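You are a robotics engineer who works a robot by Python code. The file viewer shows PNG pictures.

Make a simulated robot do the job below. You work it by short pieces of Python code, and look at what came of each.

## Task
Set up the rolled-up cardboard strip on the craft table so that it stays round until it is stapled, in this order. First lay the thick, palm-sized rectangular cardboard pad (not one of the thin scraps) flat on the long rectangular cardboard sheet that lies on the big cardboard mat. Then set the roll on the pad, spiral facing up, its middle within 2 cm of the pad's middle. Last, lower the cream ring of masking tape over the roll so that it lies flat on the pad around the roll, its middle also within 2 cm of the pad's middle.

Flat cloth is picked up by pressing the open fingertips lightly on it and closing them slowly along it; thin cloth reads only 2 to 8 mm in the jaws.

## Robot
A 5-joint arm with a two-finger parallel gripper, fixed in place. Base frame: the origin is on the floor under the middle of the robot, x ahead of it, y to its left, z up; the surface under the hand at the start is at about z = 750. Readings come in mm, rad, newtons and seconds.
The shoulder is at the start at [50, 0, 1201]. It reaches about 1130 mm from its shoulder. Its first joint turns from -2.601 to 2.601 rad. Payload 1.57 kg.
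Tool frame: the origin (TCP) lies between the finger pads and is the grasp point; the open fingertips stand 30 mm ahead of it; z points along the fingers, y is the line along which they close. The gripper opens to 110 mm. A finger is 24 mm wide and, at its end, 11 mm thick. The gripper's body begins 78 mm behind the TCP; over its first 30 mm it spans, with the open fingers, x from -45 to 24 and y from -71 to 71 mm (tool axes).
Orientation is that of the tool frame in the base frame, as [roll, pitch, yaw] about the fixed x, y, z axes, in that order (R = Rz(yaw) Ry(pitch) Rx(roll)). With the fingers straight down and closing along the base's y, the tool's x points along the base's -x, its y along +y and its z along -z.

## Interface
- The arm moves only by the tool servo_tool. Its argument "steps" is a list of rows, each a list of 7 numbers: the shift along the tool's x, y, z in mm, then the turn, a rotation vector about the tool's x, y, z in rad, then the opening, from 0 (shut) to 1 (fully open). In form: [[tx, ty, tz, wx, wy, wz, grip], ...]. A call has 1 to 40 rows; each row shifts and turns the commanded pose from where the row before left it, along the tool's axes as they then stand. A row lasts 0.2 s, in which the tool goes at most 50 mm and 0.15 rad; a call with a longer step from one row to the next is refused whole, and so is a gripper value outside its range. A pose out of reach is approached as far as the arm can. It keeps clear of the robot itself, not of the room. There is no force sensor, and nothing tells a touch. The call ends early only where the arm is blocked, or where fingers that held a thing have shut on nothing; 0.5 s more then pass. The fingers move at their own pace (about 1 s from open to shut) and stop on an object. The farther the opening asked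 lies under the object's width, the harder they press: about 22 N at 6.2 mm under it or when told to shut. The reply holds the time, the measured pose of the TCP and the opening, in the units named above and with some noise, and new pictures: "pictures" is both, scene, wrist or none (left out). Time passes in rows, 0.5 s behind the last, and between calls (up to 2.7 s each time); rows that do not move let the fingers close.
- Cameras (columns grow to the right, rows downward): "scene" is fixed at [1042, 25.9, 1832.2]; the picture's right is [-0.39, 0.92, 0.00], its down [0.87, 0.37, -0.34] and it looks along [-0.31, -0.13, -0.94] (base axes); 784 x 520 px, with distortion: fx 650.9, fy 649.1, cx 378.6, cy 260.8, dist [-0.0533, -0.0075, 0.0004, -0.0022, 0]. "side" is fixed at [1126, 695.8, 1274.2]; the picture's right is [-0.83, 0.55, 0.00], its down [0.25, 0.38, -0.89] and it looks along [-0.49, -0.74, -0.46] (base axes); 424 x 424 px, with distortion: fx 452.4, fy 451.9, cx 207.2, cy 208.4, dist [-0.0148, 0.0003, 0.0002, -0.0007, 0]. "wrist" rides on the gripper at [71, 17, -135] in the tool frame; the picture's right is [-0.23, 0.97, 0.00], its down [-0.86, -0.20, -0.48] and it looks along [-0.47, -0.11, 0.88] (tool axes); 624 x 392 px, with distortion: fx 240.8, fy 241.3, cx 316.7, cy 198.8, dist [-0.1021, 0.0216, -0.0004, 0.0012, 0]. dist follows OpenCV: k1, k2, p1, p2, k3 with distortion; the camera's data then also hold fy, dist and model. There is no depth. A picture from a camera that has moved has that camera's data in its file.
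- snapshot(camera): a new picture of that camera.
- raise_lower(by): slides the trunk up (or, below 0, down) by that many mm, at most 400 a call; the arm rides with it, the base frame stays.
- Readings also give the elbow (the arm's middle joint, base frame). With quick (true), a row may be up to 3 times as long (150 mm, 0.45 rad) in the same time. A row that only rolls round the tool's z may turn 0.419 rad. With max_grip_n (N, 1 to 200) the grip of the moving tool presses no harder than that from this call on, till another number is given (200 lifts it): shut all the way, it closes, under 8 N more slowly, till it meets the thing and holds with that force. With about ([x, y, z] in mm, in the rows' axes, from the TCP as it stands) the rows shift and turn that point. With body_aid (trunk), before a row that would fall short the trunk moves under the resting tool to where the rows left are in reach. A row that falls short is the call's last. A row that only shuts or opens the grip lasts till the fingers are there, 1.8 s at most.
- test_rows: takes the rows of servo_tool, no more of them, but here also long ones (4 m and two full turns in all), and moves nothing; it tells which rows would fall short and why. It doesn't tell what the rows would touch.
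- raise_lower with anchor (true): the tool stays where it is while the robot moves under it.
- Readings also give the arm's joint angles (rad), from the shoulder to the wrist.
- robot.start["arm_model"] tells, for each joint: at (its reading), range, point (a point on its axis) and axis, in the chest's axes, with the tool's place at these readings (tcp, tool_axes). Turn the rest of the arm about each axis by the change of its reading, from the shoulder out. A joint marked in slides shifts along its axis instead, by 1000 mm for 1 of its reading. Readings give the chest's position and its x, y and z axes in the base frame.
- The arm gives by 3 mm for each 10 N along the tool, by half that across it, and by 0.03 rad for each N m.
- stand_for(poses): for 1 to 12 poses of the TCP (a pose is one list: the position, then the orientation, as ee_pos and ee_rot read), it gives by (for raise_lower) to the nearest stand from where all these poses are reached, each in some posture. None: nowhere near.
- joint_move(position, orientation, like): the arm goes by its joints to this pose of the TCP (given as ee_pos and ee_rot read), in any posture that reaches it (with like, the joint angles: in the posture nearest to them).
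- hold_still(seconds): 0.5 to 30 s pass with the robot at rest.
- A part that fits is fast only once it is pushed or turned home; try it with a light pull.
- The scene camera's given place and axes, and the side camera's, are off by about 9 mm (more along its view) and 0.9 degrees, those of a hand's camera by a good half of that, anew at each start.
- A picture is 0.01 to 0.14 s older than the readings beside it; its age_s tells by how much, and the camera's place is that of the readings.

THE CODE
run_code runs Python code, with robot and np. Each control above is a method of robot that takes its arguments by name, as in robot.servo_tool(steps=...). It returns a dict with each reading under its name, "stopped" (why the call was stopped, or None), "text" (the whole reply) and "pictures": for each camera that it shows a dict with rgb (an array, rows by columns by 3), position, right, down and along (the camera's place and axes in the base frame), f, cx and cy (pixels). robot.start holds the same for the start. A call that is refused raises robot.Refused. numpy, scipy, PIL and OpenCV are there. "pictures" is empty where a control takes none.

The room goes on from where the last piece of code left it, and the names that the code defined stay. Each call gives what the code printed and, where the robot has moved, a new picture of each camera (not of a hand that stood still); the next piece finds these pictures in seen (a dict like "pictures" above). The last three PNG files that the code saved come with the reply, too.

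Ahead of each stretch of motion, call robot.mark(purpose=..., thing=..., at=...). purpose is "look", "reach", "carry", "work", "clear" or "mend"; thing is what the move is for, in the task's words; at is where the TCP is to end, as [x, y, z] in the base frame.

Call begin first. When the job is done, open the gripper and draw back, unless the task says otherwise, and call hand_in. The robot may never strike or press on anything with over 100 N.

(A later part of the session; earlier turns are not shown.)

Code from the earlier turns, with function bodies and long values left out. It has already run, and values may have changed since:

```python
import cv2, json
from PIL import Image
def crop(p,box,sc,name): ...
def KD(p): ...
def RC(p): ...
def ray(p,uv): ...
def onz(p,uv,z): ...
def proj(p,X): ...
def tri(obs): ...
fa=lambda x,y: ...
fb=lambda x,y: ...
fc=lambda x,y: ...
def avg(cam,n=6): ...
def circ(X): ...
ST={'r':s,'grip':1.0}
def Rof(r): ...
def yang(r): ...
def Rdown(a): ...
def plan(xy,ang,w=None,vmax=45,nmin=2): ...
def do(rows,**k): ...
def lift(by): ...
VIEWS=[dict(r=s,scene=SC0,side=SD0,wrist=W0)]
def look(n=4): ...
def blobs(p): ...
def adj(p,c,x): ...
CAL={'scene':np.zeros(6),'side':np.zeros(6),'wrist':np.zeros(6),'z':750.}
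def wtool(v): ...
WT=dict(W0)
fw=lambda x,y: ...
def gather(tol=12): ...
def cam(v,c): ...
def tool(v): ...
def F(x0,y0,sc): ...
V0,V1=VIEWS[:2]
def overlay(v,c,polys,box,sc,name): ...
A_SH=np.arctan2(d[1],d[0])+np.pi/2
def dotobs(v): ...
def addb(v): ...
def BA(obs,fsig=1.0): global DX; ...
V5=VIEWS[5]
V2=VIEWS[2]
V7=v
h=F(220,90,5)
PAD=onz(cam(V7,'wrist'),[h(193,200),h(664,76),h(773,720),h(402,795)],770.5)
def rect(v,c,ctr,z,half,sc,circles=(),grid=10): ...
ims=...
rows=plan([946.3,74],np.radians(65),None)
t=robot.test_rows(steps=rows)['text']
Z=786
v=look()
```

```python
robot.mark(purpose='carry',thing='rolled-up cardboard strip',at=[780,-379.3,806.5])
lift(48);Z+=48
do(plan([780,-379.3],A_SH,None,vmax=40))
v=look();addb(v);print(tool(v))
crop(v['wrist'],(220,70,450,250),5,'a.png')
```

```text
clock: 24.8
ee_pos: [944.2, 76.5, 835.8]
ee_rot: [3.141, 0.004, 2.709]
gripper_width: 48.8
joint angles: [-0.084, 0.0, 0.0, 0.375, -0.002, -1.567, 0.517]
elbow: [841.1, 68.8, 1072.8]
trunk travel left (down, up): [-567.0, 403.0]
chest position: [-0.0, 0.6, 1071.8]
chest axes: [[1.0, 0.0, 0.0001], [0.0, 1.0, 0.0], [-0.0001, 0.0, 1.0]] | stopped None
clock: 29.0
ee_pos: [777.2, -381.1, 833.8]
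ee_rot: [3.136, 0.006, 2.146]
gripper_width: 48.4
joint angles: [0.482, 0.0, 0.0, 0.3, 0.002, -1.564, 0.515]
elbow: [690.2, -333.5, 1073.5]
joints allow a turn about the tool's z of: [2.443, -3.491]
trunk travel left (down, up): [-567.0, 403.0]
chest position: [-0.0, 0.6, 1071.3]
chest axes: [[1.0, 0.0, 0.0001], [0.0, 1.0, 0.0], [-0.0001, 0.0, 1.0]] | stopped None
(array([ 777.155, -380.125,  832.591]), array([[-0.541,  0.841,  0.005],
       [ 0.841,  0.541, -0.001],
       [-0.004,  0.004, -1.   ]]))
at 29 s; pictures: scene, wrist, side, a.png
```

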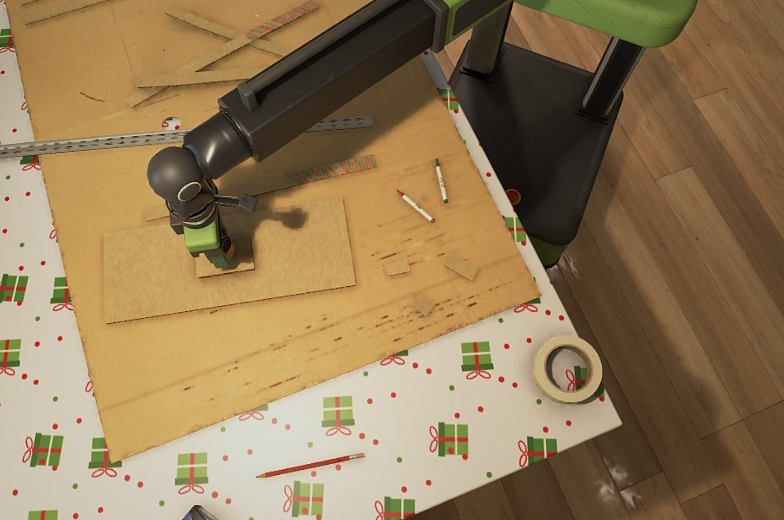

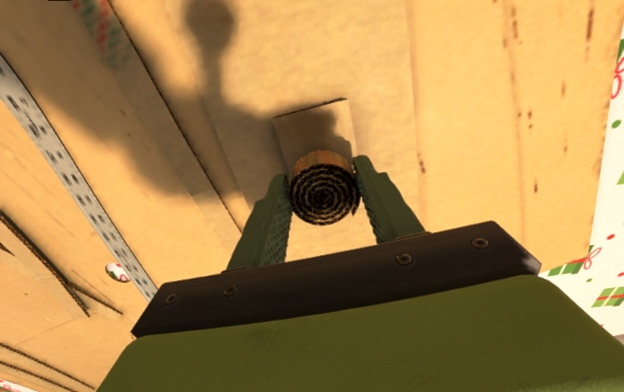

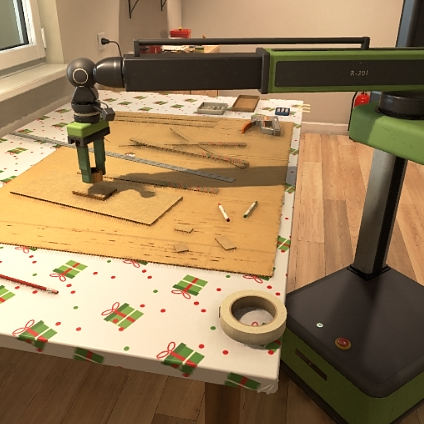

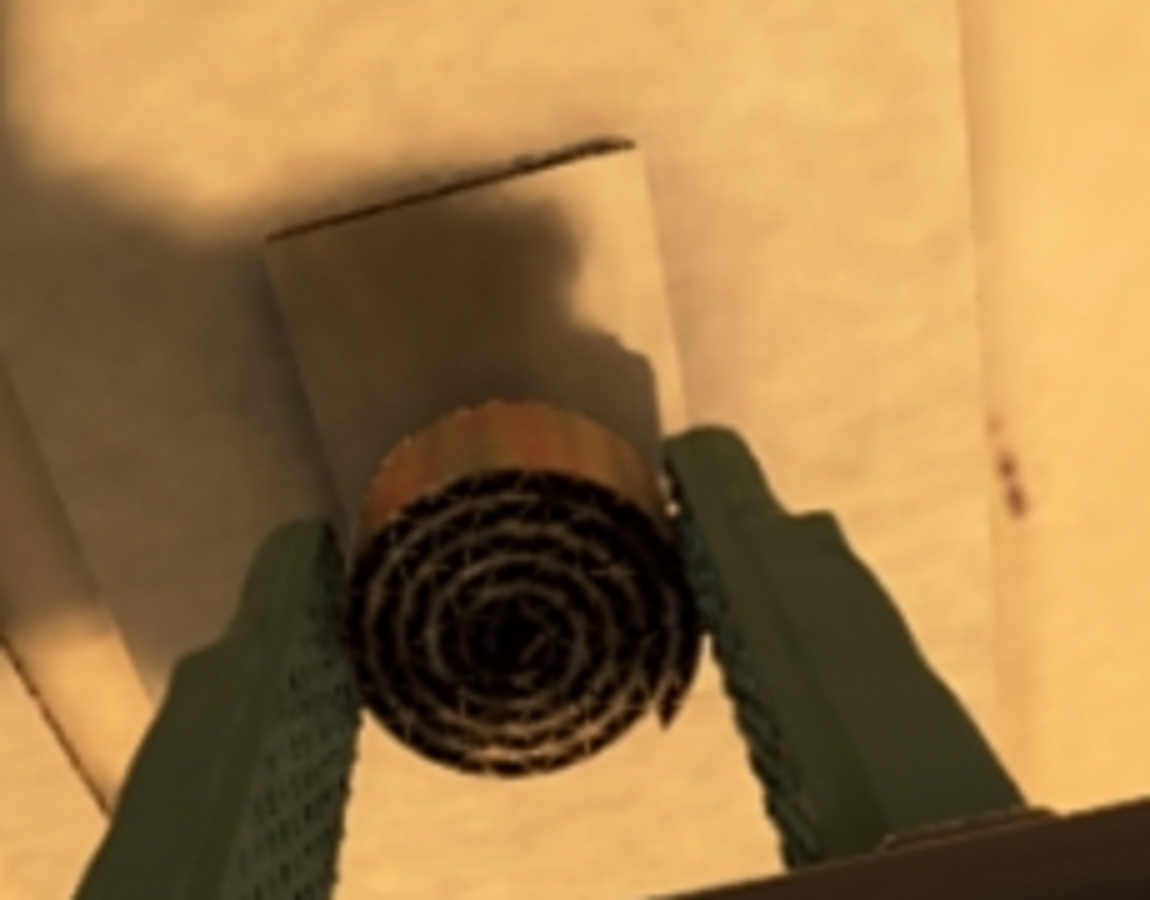

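```python
h2=F(220,70,5);print(onz(cam(v,'wrist'),[h2(262,244),h2(638,146)],770.5))
lift(807-Z);Z=807
v=look();addb(v);print(tool(v))
crop(v['wrist'],(220,70,450,250),5,'a.png');crop(v['side'],(55,150,135,210),12,'b.png')
```

```text
[[ 727.665 -356.631  770.5  ]
 [ 778.871 -323.44   770.5  ]]
clock: 29.9
ee_pos: [777.3, -379.6, 807.4]
ee_rot: [3.138, 0.007, 2.146]
gripper_width: 48.4
joint angles: [0.482, 0.0, 0.0, 0.3, 0.0, -1.564, 0.515]
elbow: [686.1, -334.9, 1044.4]
trunk travel left (down, up): [-540.0, 430.0]
chest position: [-0.3, 0.3, 1044.8]
chest axes: [[1.0, 0.0, 0.0003], [0.0, 1.0, -0.0001], [-0.0003, 0.0001, 1.0]] | stopped None
(array([ 776.709, -379.959,  806.51 ]), array([[-0.542,  0.84 ,  0.006],
       [ 0.84 ,  0.542, -0.004],
       [-0.006,  0.003, -1.   ]]))
at 30 s; pictures: scene, wrist, side, a.png, b.png
```

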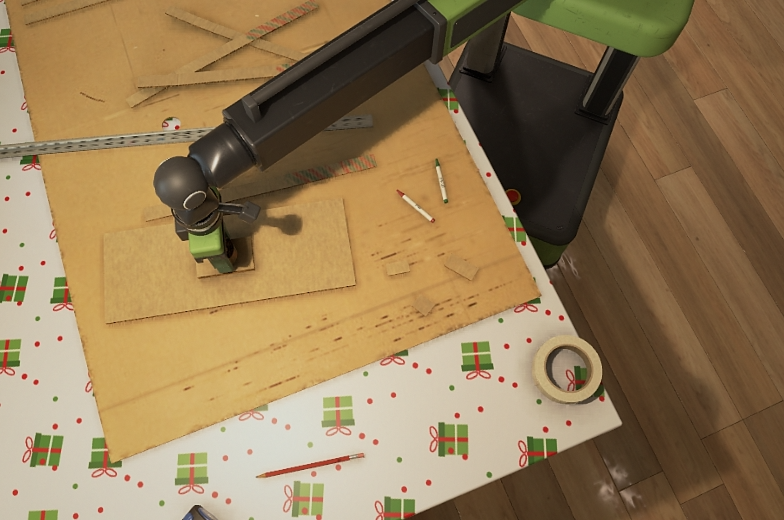

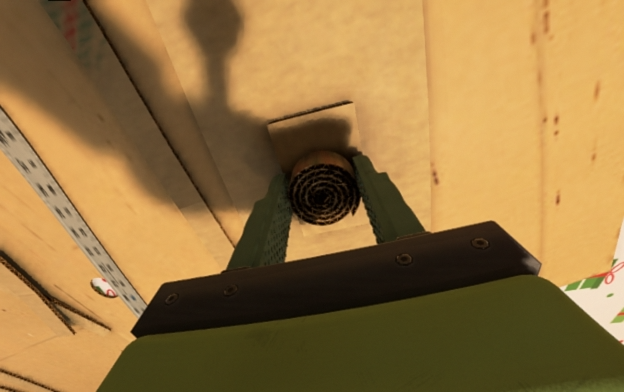

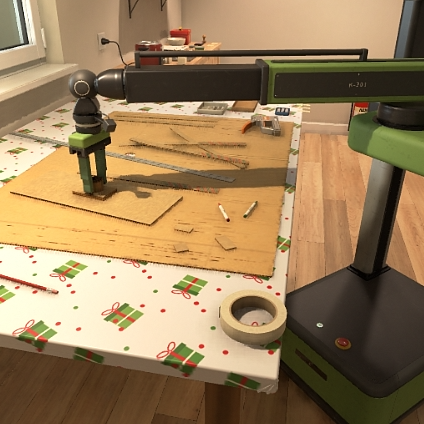

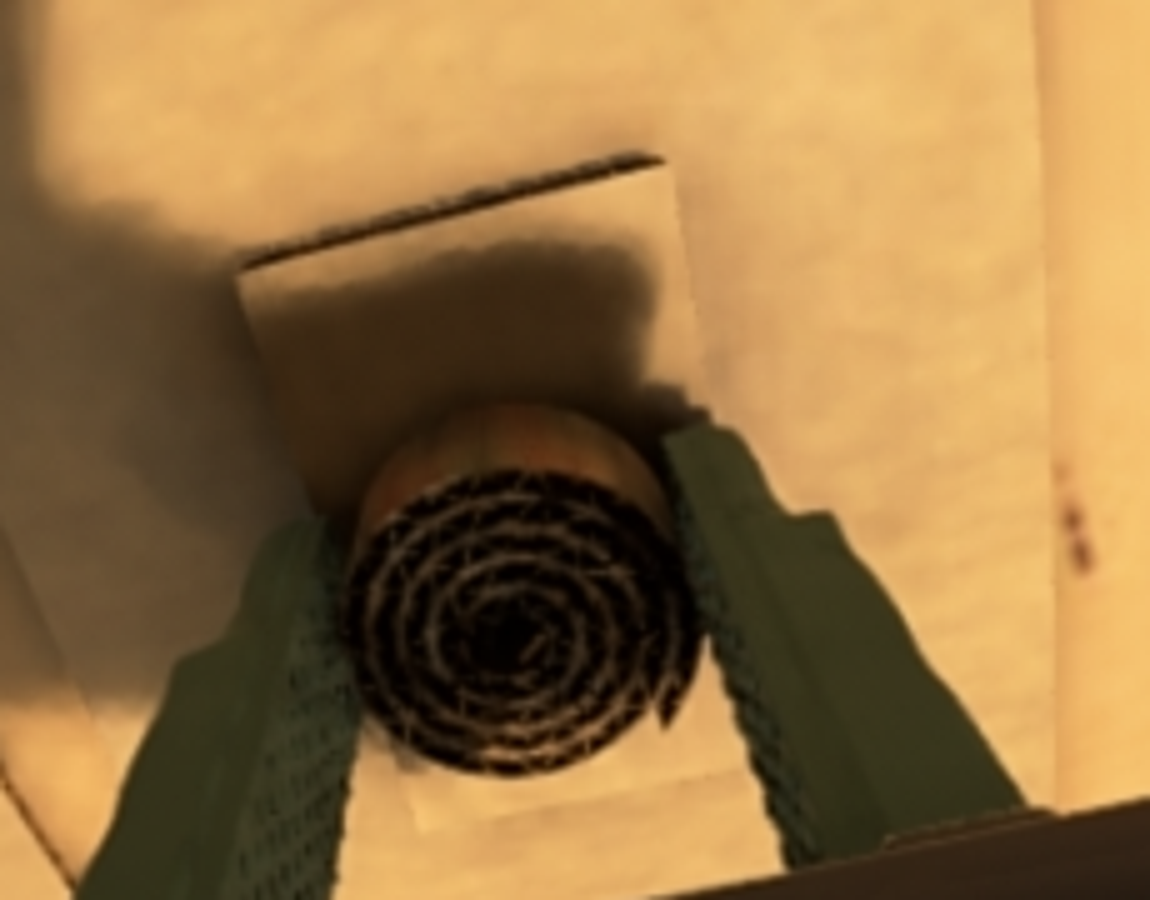

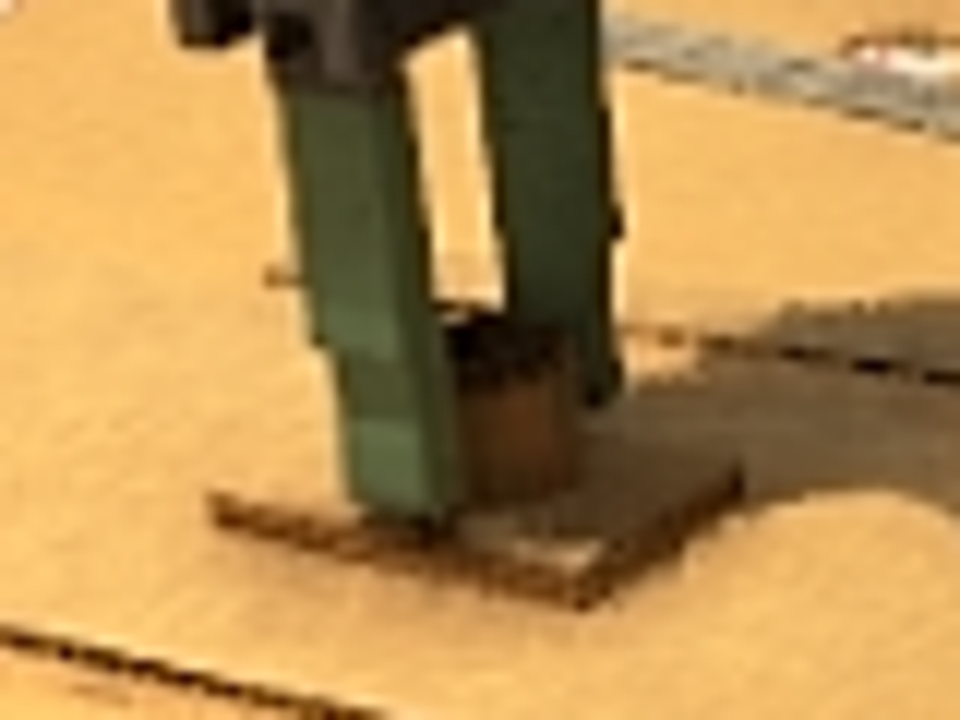

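```python
wt=adj(WT,0,CAL['wrist'])
def onx(p,uv,x):
    d=ray(p,uv);o=p['position'];return o+d*((x-o[0])/d[:,0:1])
print(onx(wt,[h2(*q) for q in [(664,438),(700,426),(730,430),(750,450),(770,495),(790,516),(832,514),(880,580),(925,665),(1025,808)]],11))
print(onx(wt,[h2(*q) for q in [(325,520),(290,522),(265,540),(245,580),(222,640),(178,662),(150,770),(80,895)]],11))
ims=[rect(vv,c,(732.4,233.5),774.2,70,5,(38,56)) for vv,c in [(V0,'scene'),(V0,'side')]]
Image.fromarray(np.hstack(ims)).save('a.png')
```

```text
[[ 11.     25.189  30.317]
 [ 11.     30.7    31.878]
 [ 11.     34.298  27.577]
 [ 11.     35.33   18.471]
 [ 11.     34.61    2.482]
 [ 11.     35.449  -4.697]
 [ 11.     39.942  -6.617]
 [ 11.     40.303 -24.511]
 [ 11.     39.362 -41.825]
 [ 11.     39.913 -63.737]]
[[ 11.    -25.523  28.792]
 [ 11.    -31.33   31.381]
 [ 11.    -34.455  26.406]
 [ 11.    -35.141  13.178]
 [ 11.    -35.017  -4.146]
 [ 11.    -40.082  -7.566]
 [ 11.    -37.603 -31.637]
 [ 11.    -39.606 -51.061]]
at 30 s; pictures: a.png
```

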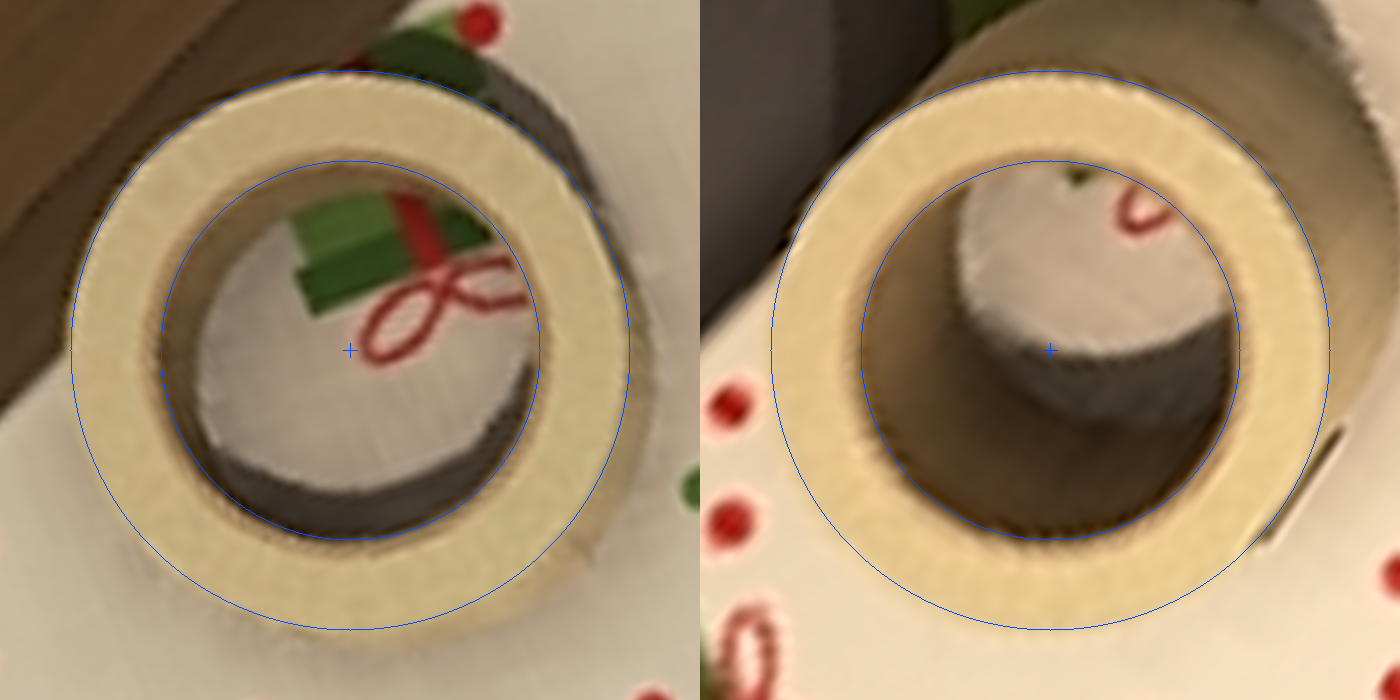

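```python
robot.mark(purpose='clear',thing='rolled-up cardboard strip',at=[777,-380,847])
do([[0,0,0,0,0,0,66/110]])
lift(40);Z+=40
VR=look();addb(VR);print(tool(VR))
Image.fromarray(rect(VR,'wrist',(779,-383),798,40,7,(24,))).save('a.png')
AR=np.radians(80);G=np.array([732.4,233.5])+46*np.array([np.cos(AR),np.sin(AR)])
rows=plan(G,AR,46);t=robot.test_rows(steps=rows)['text'];print(t)
if 'every row' in t:
    robot.mark(purpose='reach',thing='ring of masking tape',at=[float(G[0]),float(G[1]),785])
    do(rows)
    v=look();addb(v);print(G,tool(v))
    BA(gather(4),1)
    Image.fromarray(np.hstack([rect(v,'wrist',(732.4,233.5),774.2,70,5,(38,56)),rect(v,'scene',(779,-383),798,70,5,(24,))])).save('b.png')
```

```text
clock: 30.4
ee_pos: [777.3, -379.7, 807.4]
ee_rot: [3.138, 0.0, 2.146]
gripper_width: 66.5
joint angles: [0.483, 0.0, 0.0, 0.302, 0.005, -1.571, 0.513]
elbow: [691.5, -337.4, 1045.4]
joints allow a turn about the tool's z of: [2.443, -3.491]
trunk travel left (down, up): [-540.0, 430.0]
chest position: [-0.1, 0.2, 1045.1]
chest axes: [[1.0, 0.0, 0.0001], [0.0, 1.0, 0.0], [-0.0001, 0.0, 1.0]] | stopped None
clock: 31.5
ee_pos: [778.2, -380.7, 847.6]
ee_rot: [3.139, 0.0, 2.146]
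gripper_width: 66.5
joint angles: [0.483, 0.0, 0.0, 0.3, 0.005, -1.571, 0.513]
elbow: [689.5, -335.4, 1086.4]
trunk travel left (down, up): [-580.0, 390.0]
chest position: [0.5, 0.3, 1085.4]
chest axes: [[1.0, 0.0, 0.0001], [0.0, 1.0, 0.0], [-0.0001, 0.0, 1.0]] | stopped None
(array([ 777.952, -380.951,  847.228]), array([[-0.543,  0.84 ,  0.003],
       [ 0.84 ,  0.543,  0.003],
       [ 0.001,  0.004, -1.   ]]))
every row is in reach
clock: 36.4
ee_pos: [745.0, 279.9, 847.4]
ee_rot: [3.141, 0.001, 2.96]
gripper_width: 45.5
joint angles: [-0.382, 0.0, 0.0, 0.229, 0.0, -1.571, 0.564]
elbow: [649.4, 242.8, 1085.4]
joints allow a turn about the tool's z of: [2.443, -3.491]
trunk travel left (down, up): [-580.0, 390.0]
chest position: [0.5, 0.3, 1085.1]
chest axes: [[1.0, 0.0, 0.0001], [0.0, 1.0, 0.0], [-0.0001, 0.0, 1.0]] | stopped None
[740.388 278.801] (array([744.304, 279.724, 845.75 ]), array([[-0.983,  0.182, -0.   ],
       [ 0.182,  0.983,  0.001],
       [ 0.   ,  0.001, -1.   ]]))
0 scene 61; 0 side 22; 0 wrist 9; 1 wrist 12; 2 wrist 4; 3 wrist 2; 4 wrist 2; 5 wrist 2; 6 wrist 3; 7 wrist 1; 8 wrist 10; 9 wrist 4; 10 wrist 0; 11 wrist 2; 12 wrist 3; 13 wrist 8; 
rms 0.34824265402212684 {'scene': array([ 9.473, -3.508, -4.11 ,  0.003, -0.01 , -0.005]), 'side': array([ 1.146, -4.035,  1.951, -0.003, -0.006, -0.005]), 'wrist': array([-3.892,  0.468, -0.404,  0.001, -0.003,  0.011]), 'z': np.float64(749.2911180500956)}
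[[ 10.792 -56.174  30.   ]
 [-12.12  -56.585  30.   ]
 [ 11.047  55.91   30.   ]
 [-10.813  55.64   30.   ]]
at 36 s; pictures: scene, wrist, side, a.png, b.png
```

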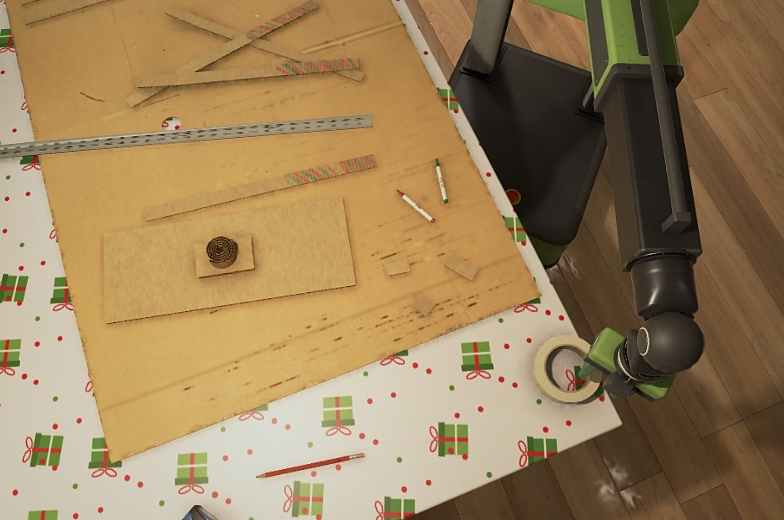

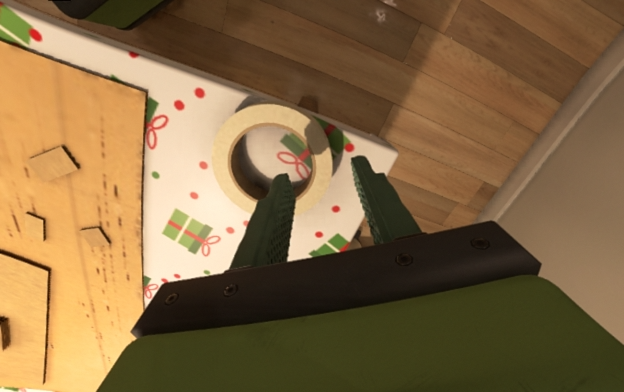

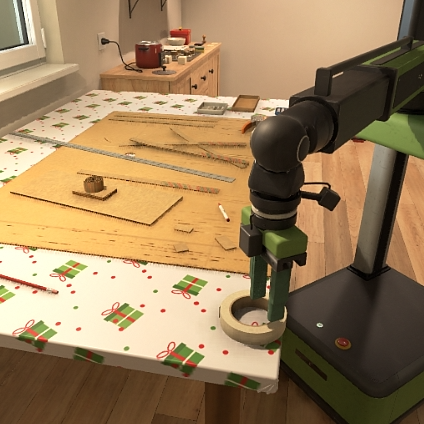

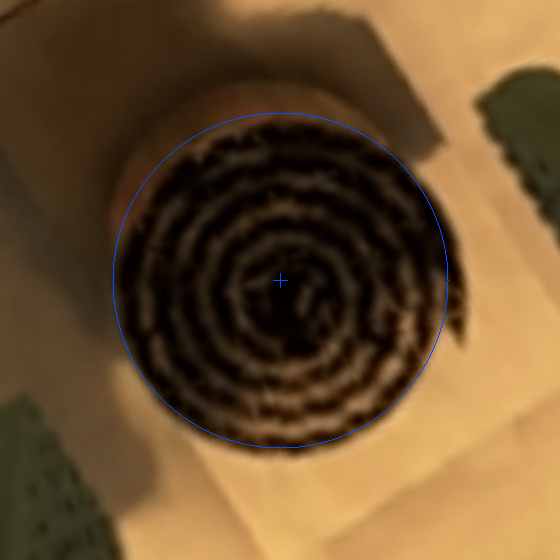

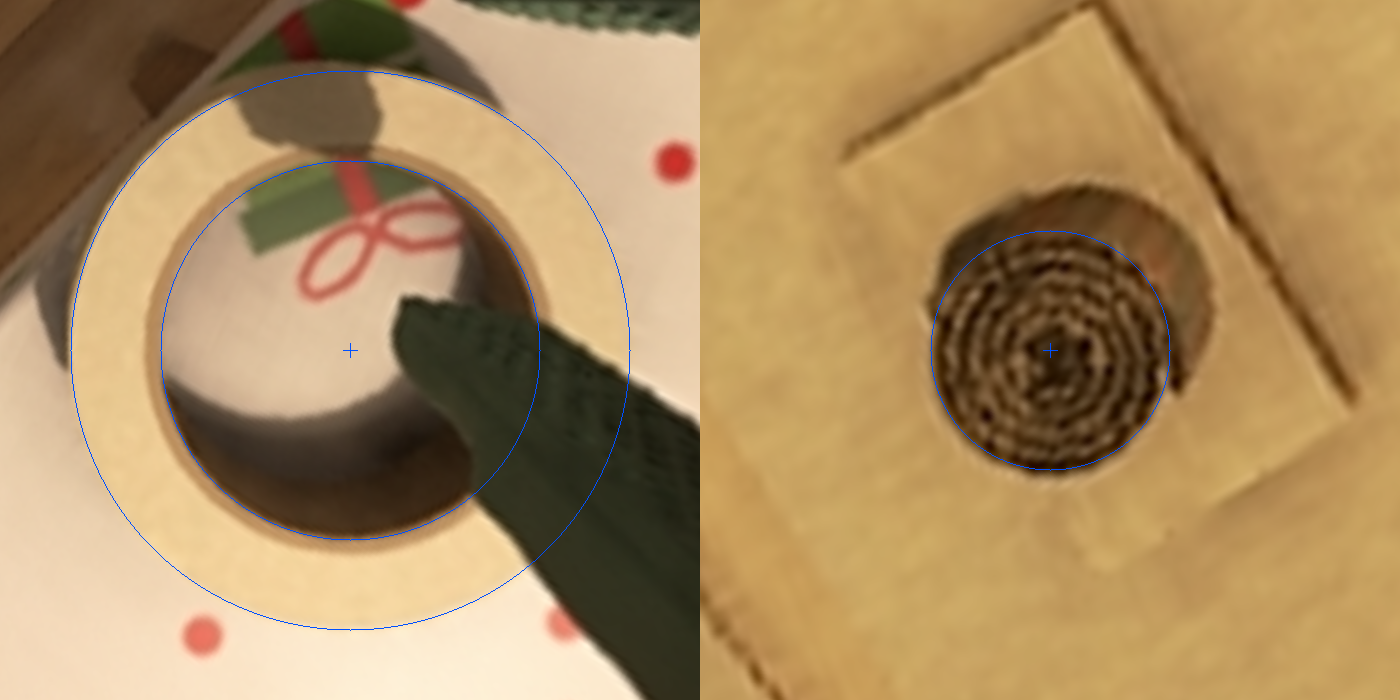

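```python
do([[3.8,-1.2,0,0,0,0,ST['grip']]])
lift(785-Z);Z=785
v=look();addb(v);print(tool(v))
do([[0,0,0,0,0,0,0.]],max_grip_n=25)
VG=v=look();addb(v);print(tool(v))
def trect(v,ctr,z,half,sc,circles=()):
    # view in tool axes: right = tool y, up = tool x
    n=int(2*half*sc);u=(np.arange(n)+.5)/sc-half
    Y,X=np.meshgrid(ctr[1]+u,ctr[0]-u);uv=proj(adj(WT,0,CAL['wrist']),np.c_[X.ravel(),Y.ravel(),np.full(n*n,z)]).astype(np.float32)
    im=cv2.remap(v['wrist']['rgb'],uv[:,0].reshape(n,n),uv[:,1].reshape(n,n),cv2.INTER_CUBIC)
    for r in circles: cv2.circle(im,(n//2,n//2),int(round(r*sc)),(0,80,255),1)
    cv2.drawMarker(im,(n//2,n//2),(0,80,255),cv2.MARKER_CROSS,14,1)
    return im
Image.fromarray(np.hstack([trect(vv,(0,-46),11,70,5,(38,56)) for vv in VIEWS[-2:]])).save('a.png')
```

```text
clock: 36.9
ee_pos: [739.6, 278.4, 846.9]
ee_rot: [3.139, 0.001, 2.96]
gripper_width: 45.5
joint angles: [-0.384, 0.0, 0.0, 0.223, 0.002, -1.569, 0.565]
elbow: [648.7, 240.0, 1088.1]
joints allow a turn about the tool's z of: [2.443, -3.491]
trunk travel left (down, up): [-580.0, 390.0]
chest position: [0.5, 0.4, 1085.1]
chest axes: [[1.0, 0.0, 0.0001], [0.0, 1.0, -0.0001], [-0.0001, 0.0001, 1.0]] | stopped None
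clock: 38.1
ee_pos: [738.9, 278.1, 785.1]
ee_rot: [3.139, 0.001, 2.96]
gripper_width: 45.5
joint angles: [-0.384, 0.0, 0.0, 0.223, 0.002, -1.571, 0.565]
elbow: [644.7, 239.9, 1024.5]
trunk travel left (down, up): [-518.0, 452.0]
chest position: [-0.6, -0.5, 1023.2]
chest axes: [[1.0, 0.0, 0.0001], [0.0, 1.0, -0.0001], [-0.0001, 0.0001, 1.0]] | stopped None
(array([739.21 , 279.049, 784.02 ]), array([[-0.984,  0.181, -0.001],
       [ 0.181,  0.984,  0.   ],
       [ 0.001,  0.   , -1.   ]]))
clock: 38.6
ee_pos: [738.8, 278.1, 785.2]
ee_rot: [3.139, 0.001, 2.96]
gripper_width: 19.2
joint angles: [-0.384, 0.0, 0.0, 0.223, 0.002, -1.571, 0.565]
elbow: [644.7, 239.9, 1024.5]
joints allow a turn about the tool's z of: [2.443, -3.491]
trunk travel left (down, up): [-518.0, 452.0]
chest position: [-0.6, -0.6, 1023.2]
chest axes: [[1.0, 0.0, 0.0001], [0.0, 1.0, 0.0], [-0.0001, 0.0, 1.0]] | stopped None
(array([739.148, 279.078, 784.033]), array([[-0.984,  0.18 , -0.001],
       [ 0.18 ,  0.984,  0.   ],
       [ 0.001,  0.   , -1.   ]]))
at 39 s; pictures: scene, wrist, side, a.png
```

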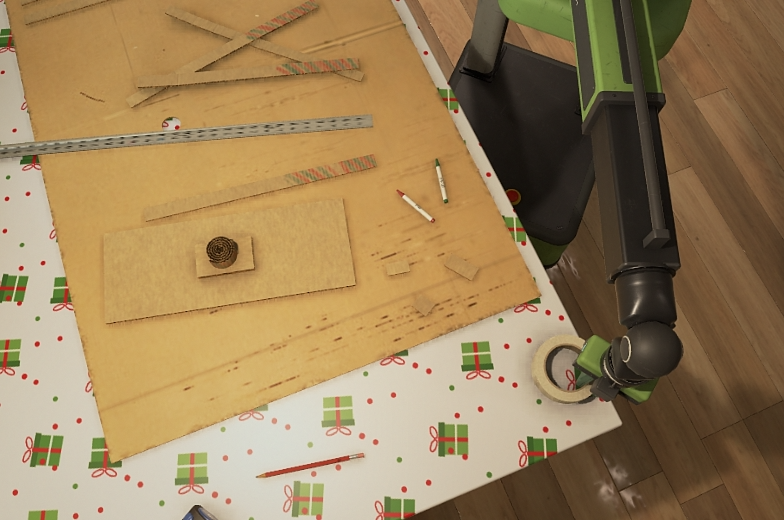

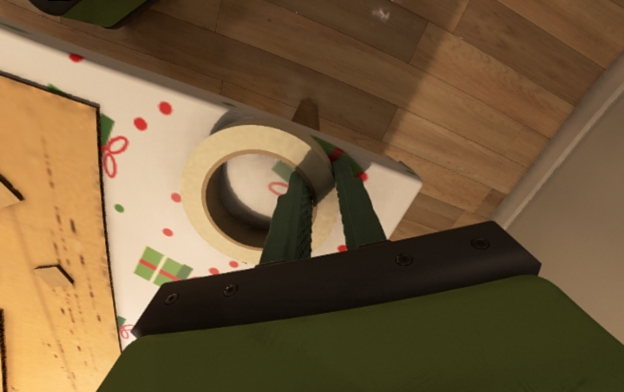

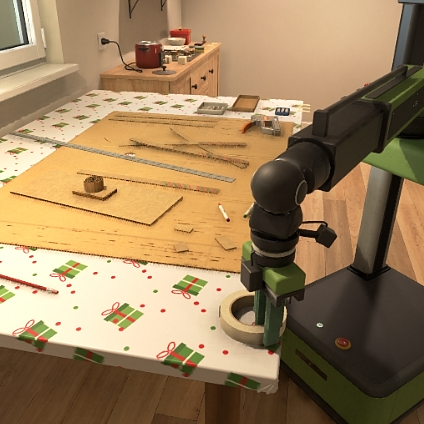

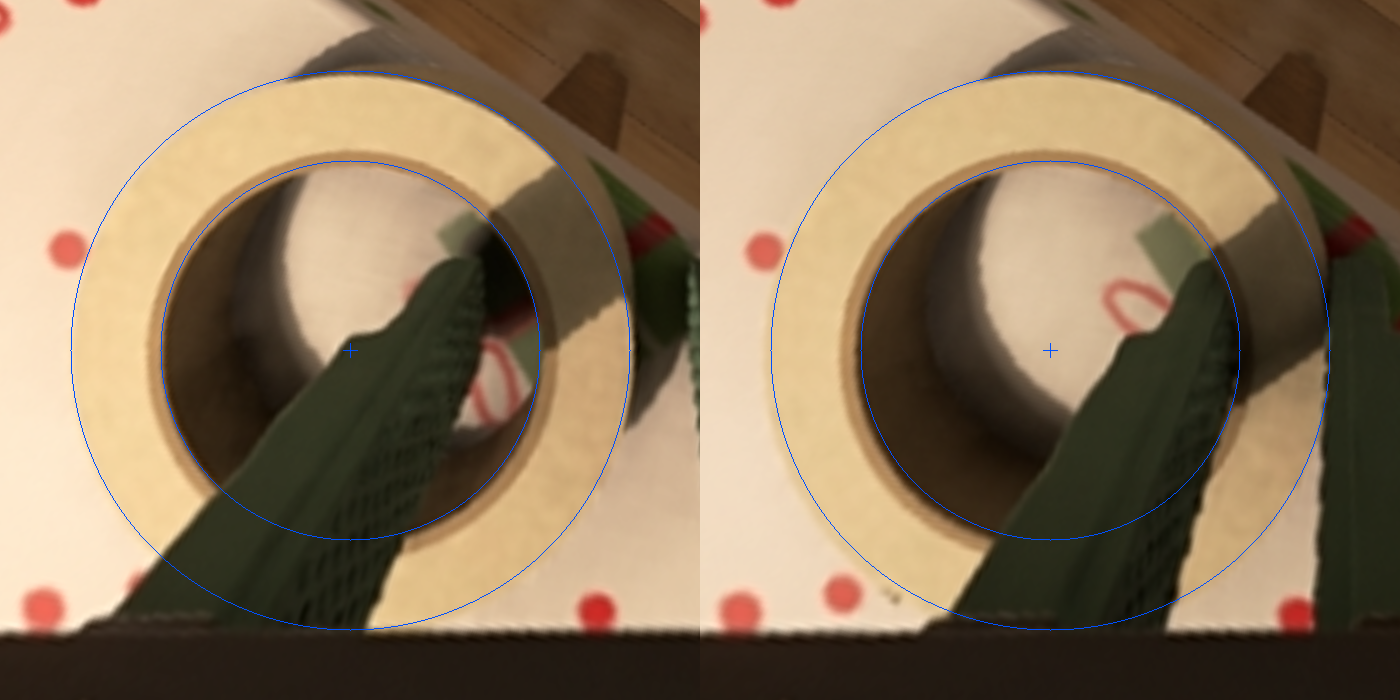

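```python
RCn=np.array([779.8,-384.]);TG=RCn+54.2*np.array([np.cos(A_SH),np.sin(A_SH)]);print(TG)
robot.mark(purpose='carry',thing='ring of masking tape',at=[float(TG[0]),float(TG[1]),806.3])
lift(68);Z+=68
v=look();addb(v);print(tool(v))
Image.fromarray(np.hstack([trect(vv,(0,-47),11,70,5,(38,56)) for vv in VIEWS[-2:]])).save('a.png')
```

```text
[ 825.331 -354.597]
clock: 39.9
ee_pos: [738.7, 278.3, 854.6]
ee_rot: [3.139, 0.001, 2.96]
gripper_width: 19.1
joint angles: [-0.384, 0.0, 0.0, 0.223, 0.002, -1.569, 0.565]
elbow: [643.8, 240.7, 1093.1]
trunk travel left (down, up): [-586.0, 384.0]
chest position: [-0.7, 0.9, 1091.6]
chest axes: [[1.0, 0.0, 0.0001], [0.0, 1.0, 0.0], [-0.0001, 0.0, 1.0]] | stopped None
(array([738.464, 278.861, 853.779]), array([[-0.984,  0.18 , -0.001],
       [ 0.18 ,  0.984,  0.002],
       [ 0.001,  0.002, -1.   ]]))
at 40 s; pictures: scene, wrist, side, a.png
```

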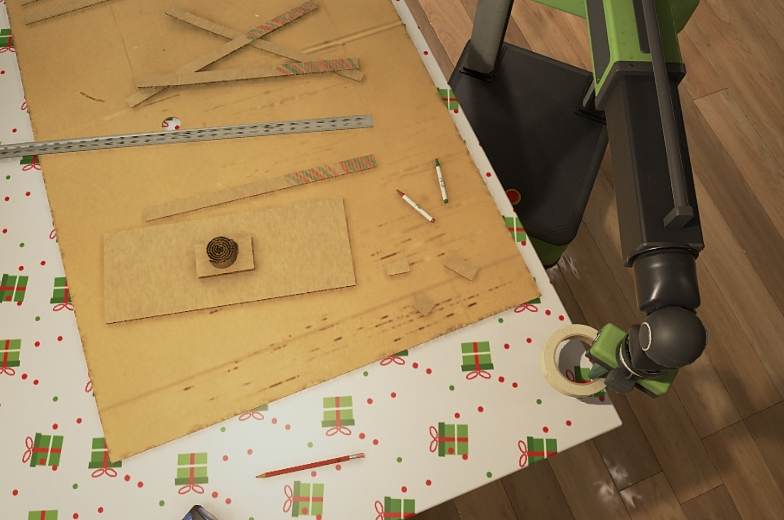

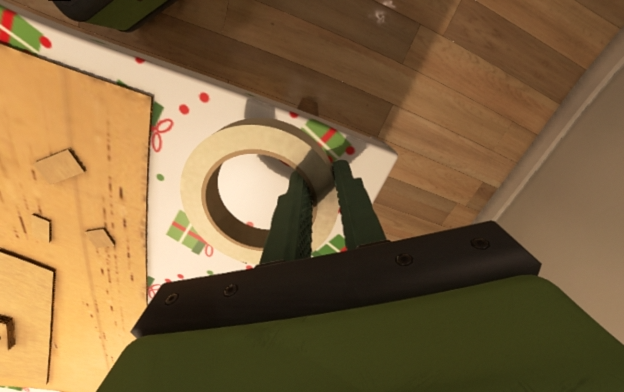

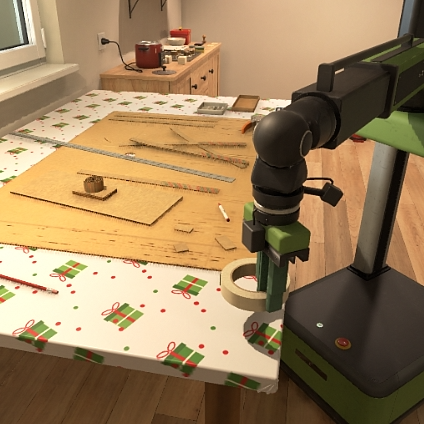

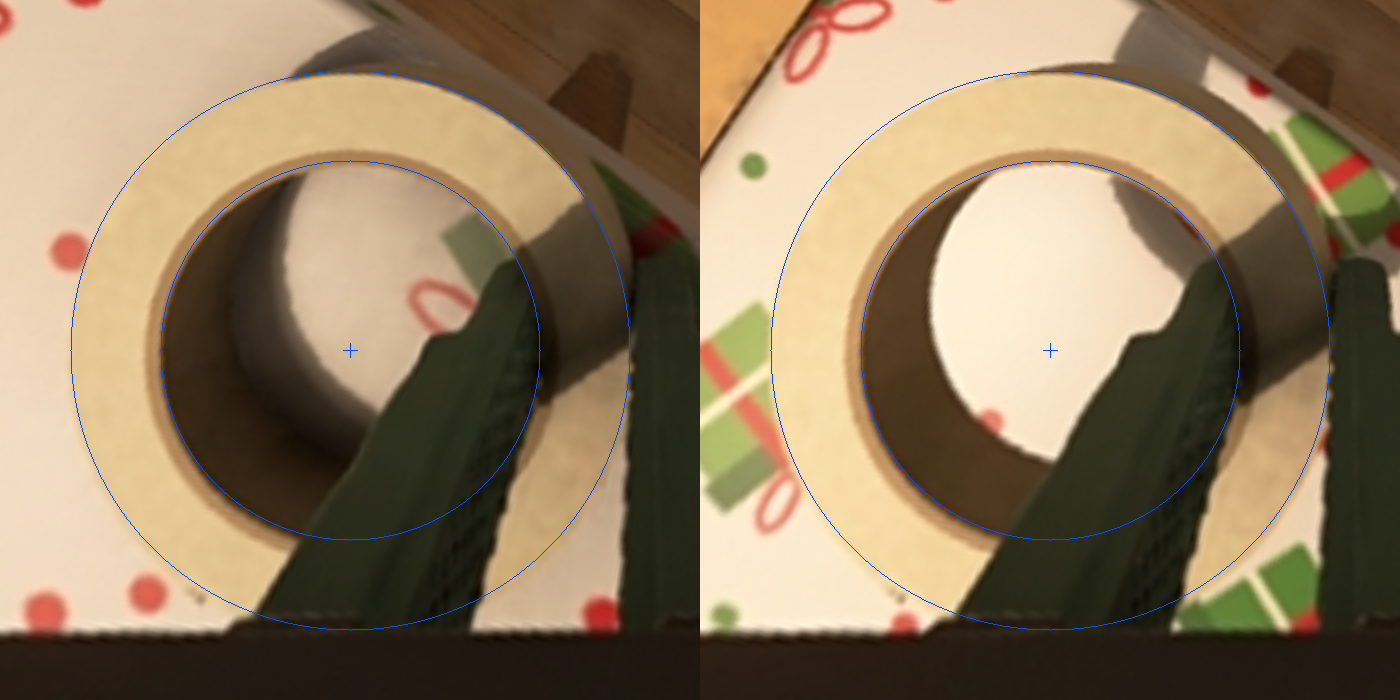

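```python
rows=plan(TG,A_SH,None,vmax=42);t=robot.test_rows(steps=rows)['text'];print(t)
if 'every row' in t:
    do(rows)
    v=look();addb(v);print(tool(v))
    Image.fromarray(np.hstack([trect(v,(0,-47),11,70,5,(38,56)),trect(v,(0,-54.2),Z-798,50,7,(24,))])).save('a.png')
```

```text
would fall short: row 16 (row 16: the arm can't take that pose from this posture; short by 13.0 mm and 0.017 rad; another posture of the arm reaches the last pose; with body_aid the robot looks for a place from which the rows are in reach)
at 40 s; pictures: scene, wrist, side
```

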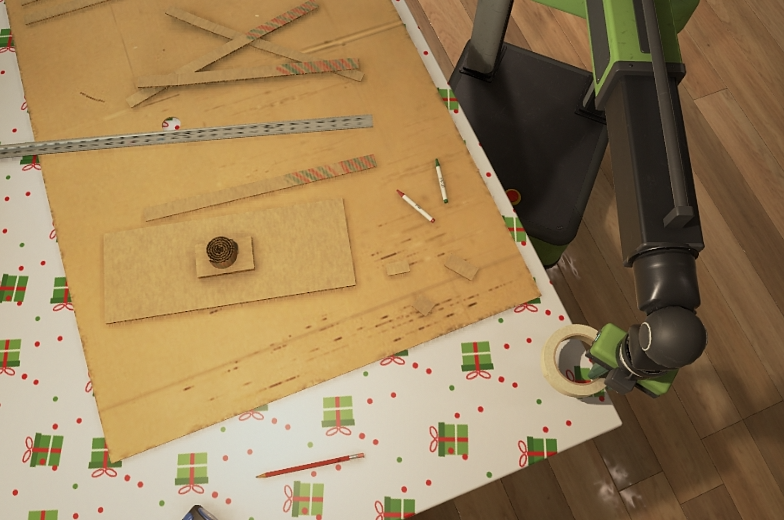

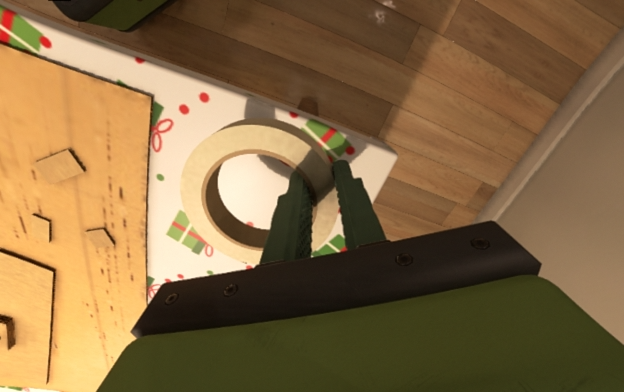

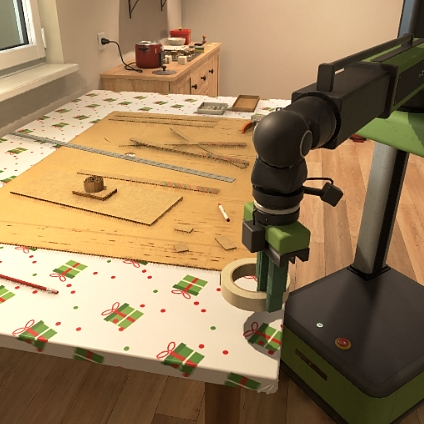

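```python
def plan2(xy,ang,k=0.,vmax=42,arc=False):
    r=ST['r'];p0=np.array(r['ee_pos'][:2]);a0=yang(r);da=(ang-a0+np.pi)%(2*np.pi)-np.pi
    p1=np.array(xy,float);d=p1-p0;n=int(np.ceil(np.linalg.norm(d)/vmax*1.5))
    t=np.linspace(0,1,n+1);u=3*t**2-2*t**3;o=np.array([50.,0])
    if arc:
        r0,r1=np.linalg.norm(p0-o),np.linalg.norm(p1-o);t0,t1=np.arctan2(*(p0-o)[::-1]),np.arctan2(*(p1-o)[::-1])
        P=o+(r0+(r1-r0)*u)[:,None]*np.c_[np.cos(t0+(t1-t0)*u),np.sin(t0+(t1-t0)*u)]
    else: P=p0+u[:,None]*d
    rows=[]
    for i in range(n):
        du=u[i+1]-u[i];vv=Rdown(a0+da*u[i]).T@np.r_[P[i+1]-P[i],0]
        rows.append([float(vv[0]),float(vv[1]),float(k*du),0.,0.,float(-da*du),ST['grip']])
    return rows
print(Rof(ST['r']).T@np.r_[TG-np.array(ST['r']['ee_pos'][:2]),0])
for arc in (False,True):
    for k in (-3,-1.5,0,1,1.5,2,3): print(arc,k,robot.test_rows(steps=plan2(TG,A_SH,k,arc=arc))['text'][:125])
```

```text
[-199.505 -606.843   -1.374]
False -3 would fall short: row 13 (row 13: the arm can't take that pose from this posture; short by 11.0 mm and 0.017 rad; no clear po
False -1.5 would fall short: row 14 (row 14: the arm can't take that pose from this posture; short by 20.0 mm and 0.017 rad; no clear po
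False 0 would fall short: row 16 (row 16: the arm can't take that pose from this posture; short by 13.0 mm and 0.017 rad; another pos
False 1 every row is in reach
False 1.5 every row is in reach
False 2 every row is in reach
False 3 every row is in reach
True -3 would fall short: row 13 (row 13: the arm can't take that pose from this posture; short by 21.0 mm and 0.035 rad; no clear po
True -1.5 would fall short: row 14 (row 14: the arm can't take that pose from this posture; short by 32.0 mm and 0.035 rad; no clear po
True 0 would fall short: row 16 (row 16: the arm can't take that pose from this posture; short by 20.0 mm and 0.017 rad; another pos
True 1 every row is in reach
True 1.5 every row is in reach
True 2 every row is in reach
True 3 every row is in reach
at 40 s; pictures: scene, wrist, side
```

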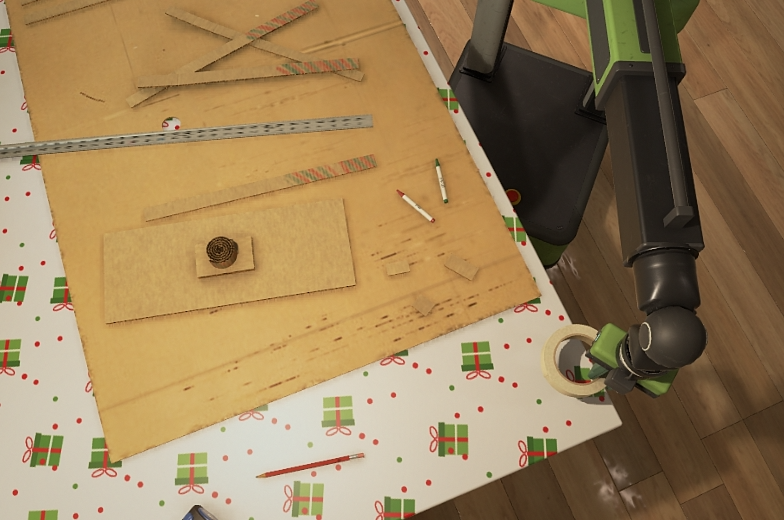

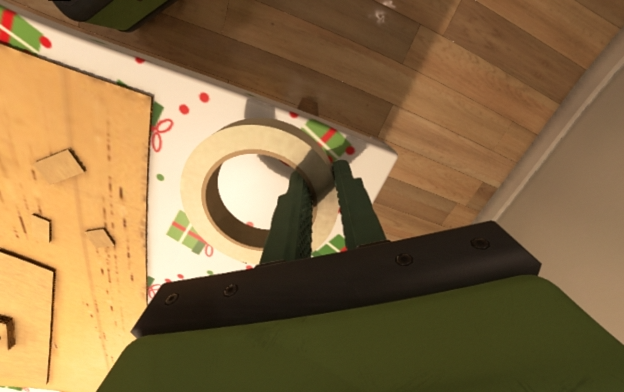

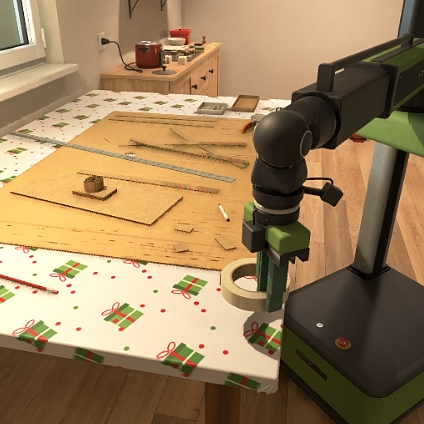

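```python
ok=lambda rows:'every row' in robot.test_rows(steps=rows)['text']
print([(k,ok(plan2(TG,A_SH,k))) for k in (.5,4,5,6,7,8,9,10,12)])
print([(k,ok([[0,0,k,0,0,0,0]])) for k in (-8,-6,-5,-4,-3,-2,-1,1,2,3,4,5,6,8)])
print([(k,ok([[0,-100,k,0,0,0,0],[0,-50,0,0,0,0,0]])) for k in (-6,-5,-4,-3,-2,-1,0,1,2,3,4,5,6,8)])
```

```text
[(0.5, False), (4, False), (5, False), (6, False), (7, False), (8, False), (9, False), (10, False), (12, False)]
[(-8, False), (-6, False), (-5, False), (-4, False), (-3, False), (-2, True), (-1, True), (1, True), (2, True), (3, True), (4, False), (5, False), (6, False), (8, False)]
[(-6, False), (-5, False), (-4, False), (-3, False), (-2, True), (-1, True), (0, True), (1, True), (2, True), (3, False), (4, False), (5, False), (6, False), (8, False)]
at 40 s; pictures: scene, wrist, side
```

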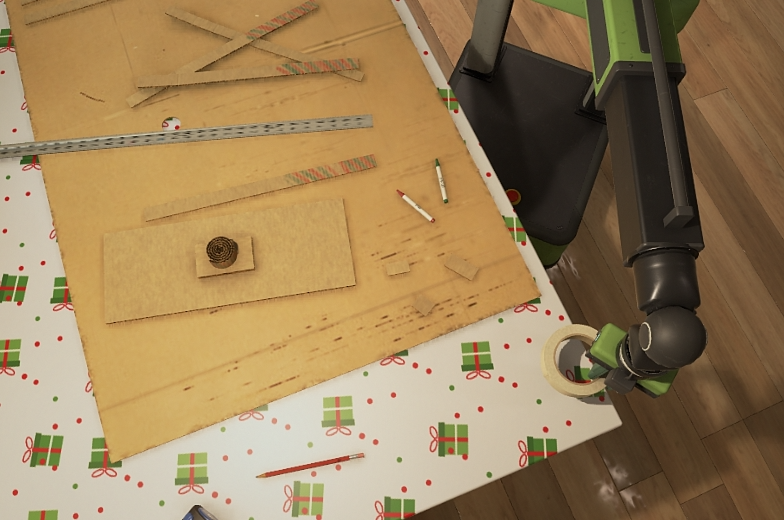

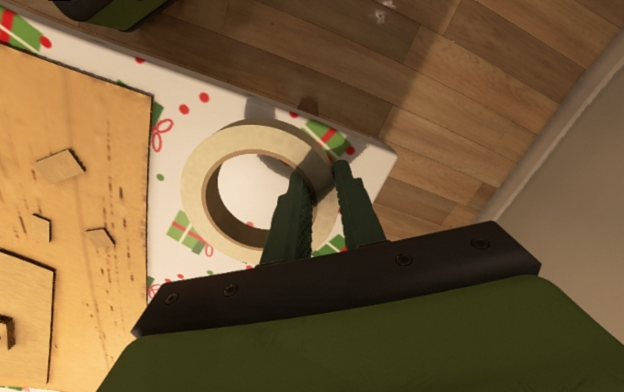

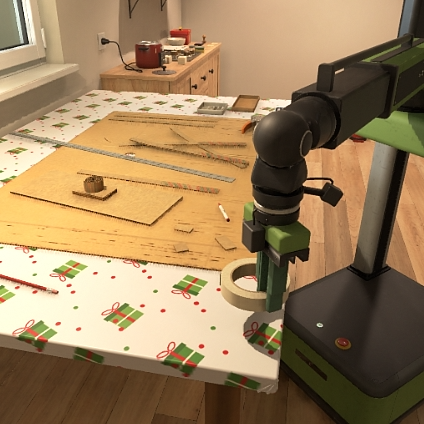

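```python
rows=plan2(TG,A_SH,2.2)
def rng(rs):
    out=[]
    for sg in (-1,1):
        lo,hi=0,8
        for _ in range(5):
            m=(lo+hi)/2
            if ok(rs+[[0,0,sg*m,0,0,0,0]]): lo=m
            else: hi=m
        out.append(sg*lo)
    return out
for n in (1,6,9,12,15,18,len(rows)): print(n,rng(rows[:n]))
```

```text
1 [-2.5, 3.25]
6 [-3.75, 1.75]
9 [-4.0, 1.75]
12 [-3.5, 2.25]
15 [-2.5, 3.25]
18 [-3.0, 2.75]
23 [-4.0, 1.75]
at 40 s; pictures: scene, wrist, side
```

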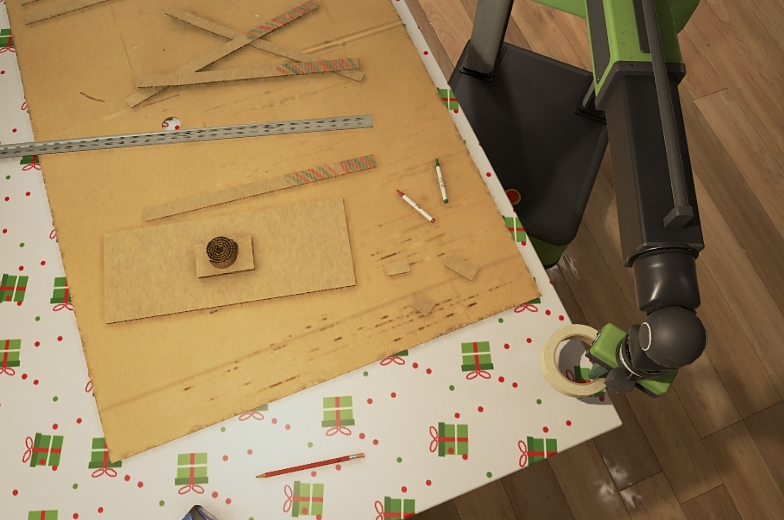

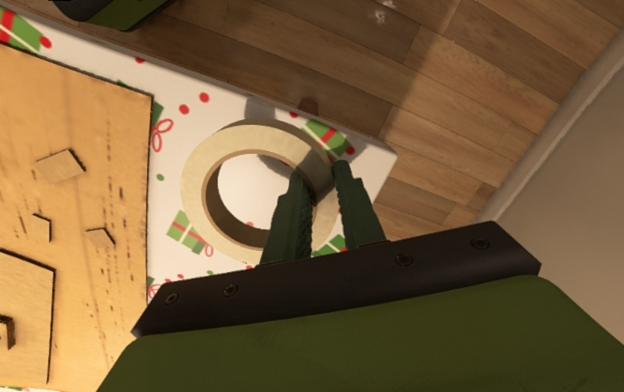

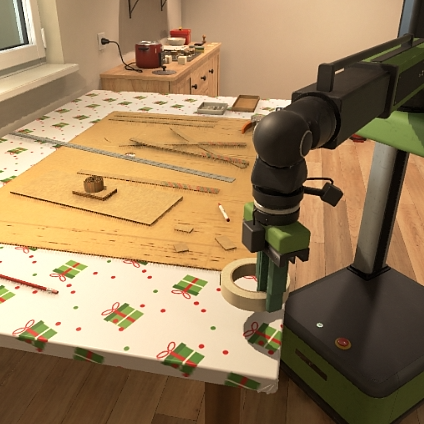

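```python
do(rows)
v=look();addb(v);print(tool(v))
Image.fromarray(np.hstack([trect(v,(0,-47),11,70,5,(38,56)),trect(v,(0,-54.2),Z-798,50,7,(24,))])).save('a.png')
```

```text
clock: 45.1
ee_pos: [827.0, -354.8, 854.1]
ee_rot: [3.137, 0.004, 2.149]
gripper_width: 19.1
joint angles: [0.428, 0.0, 0.0, 0.333, 0.003, -1.564, 0.564]
elbow: [736.6, -311.6, 1090.1]
joints allow a turn about the tool's z of: [0.0, 0.0]
trunk travel left (down, up): [-586.0, 384.0]
chest position: [-0.3, 0.2, 1090.4]
chest axes: [[1.0, 0.0, 0.0], [0.0, 1.0, 0.0], [0.0, 0.0, 1.0]] | stopped None
(array([ 826.869, -354.391,  853.051]), array([[-0.548,  0.837,  0.006],
       [ 0.837,  0.548,  0.001],
       [-0.002,  0.006, -1.   ]]))
at 45 s; pictures: scene, wrist, side, a.png
```

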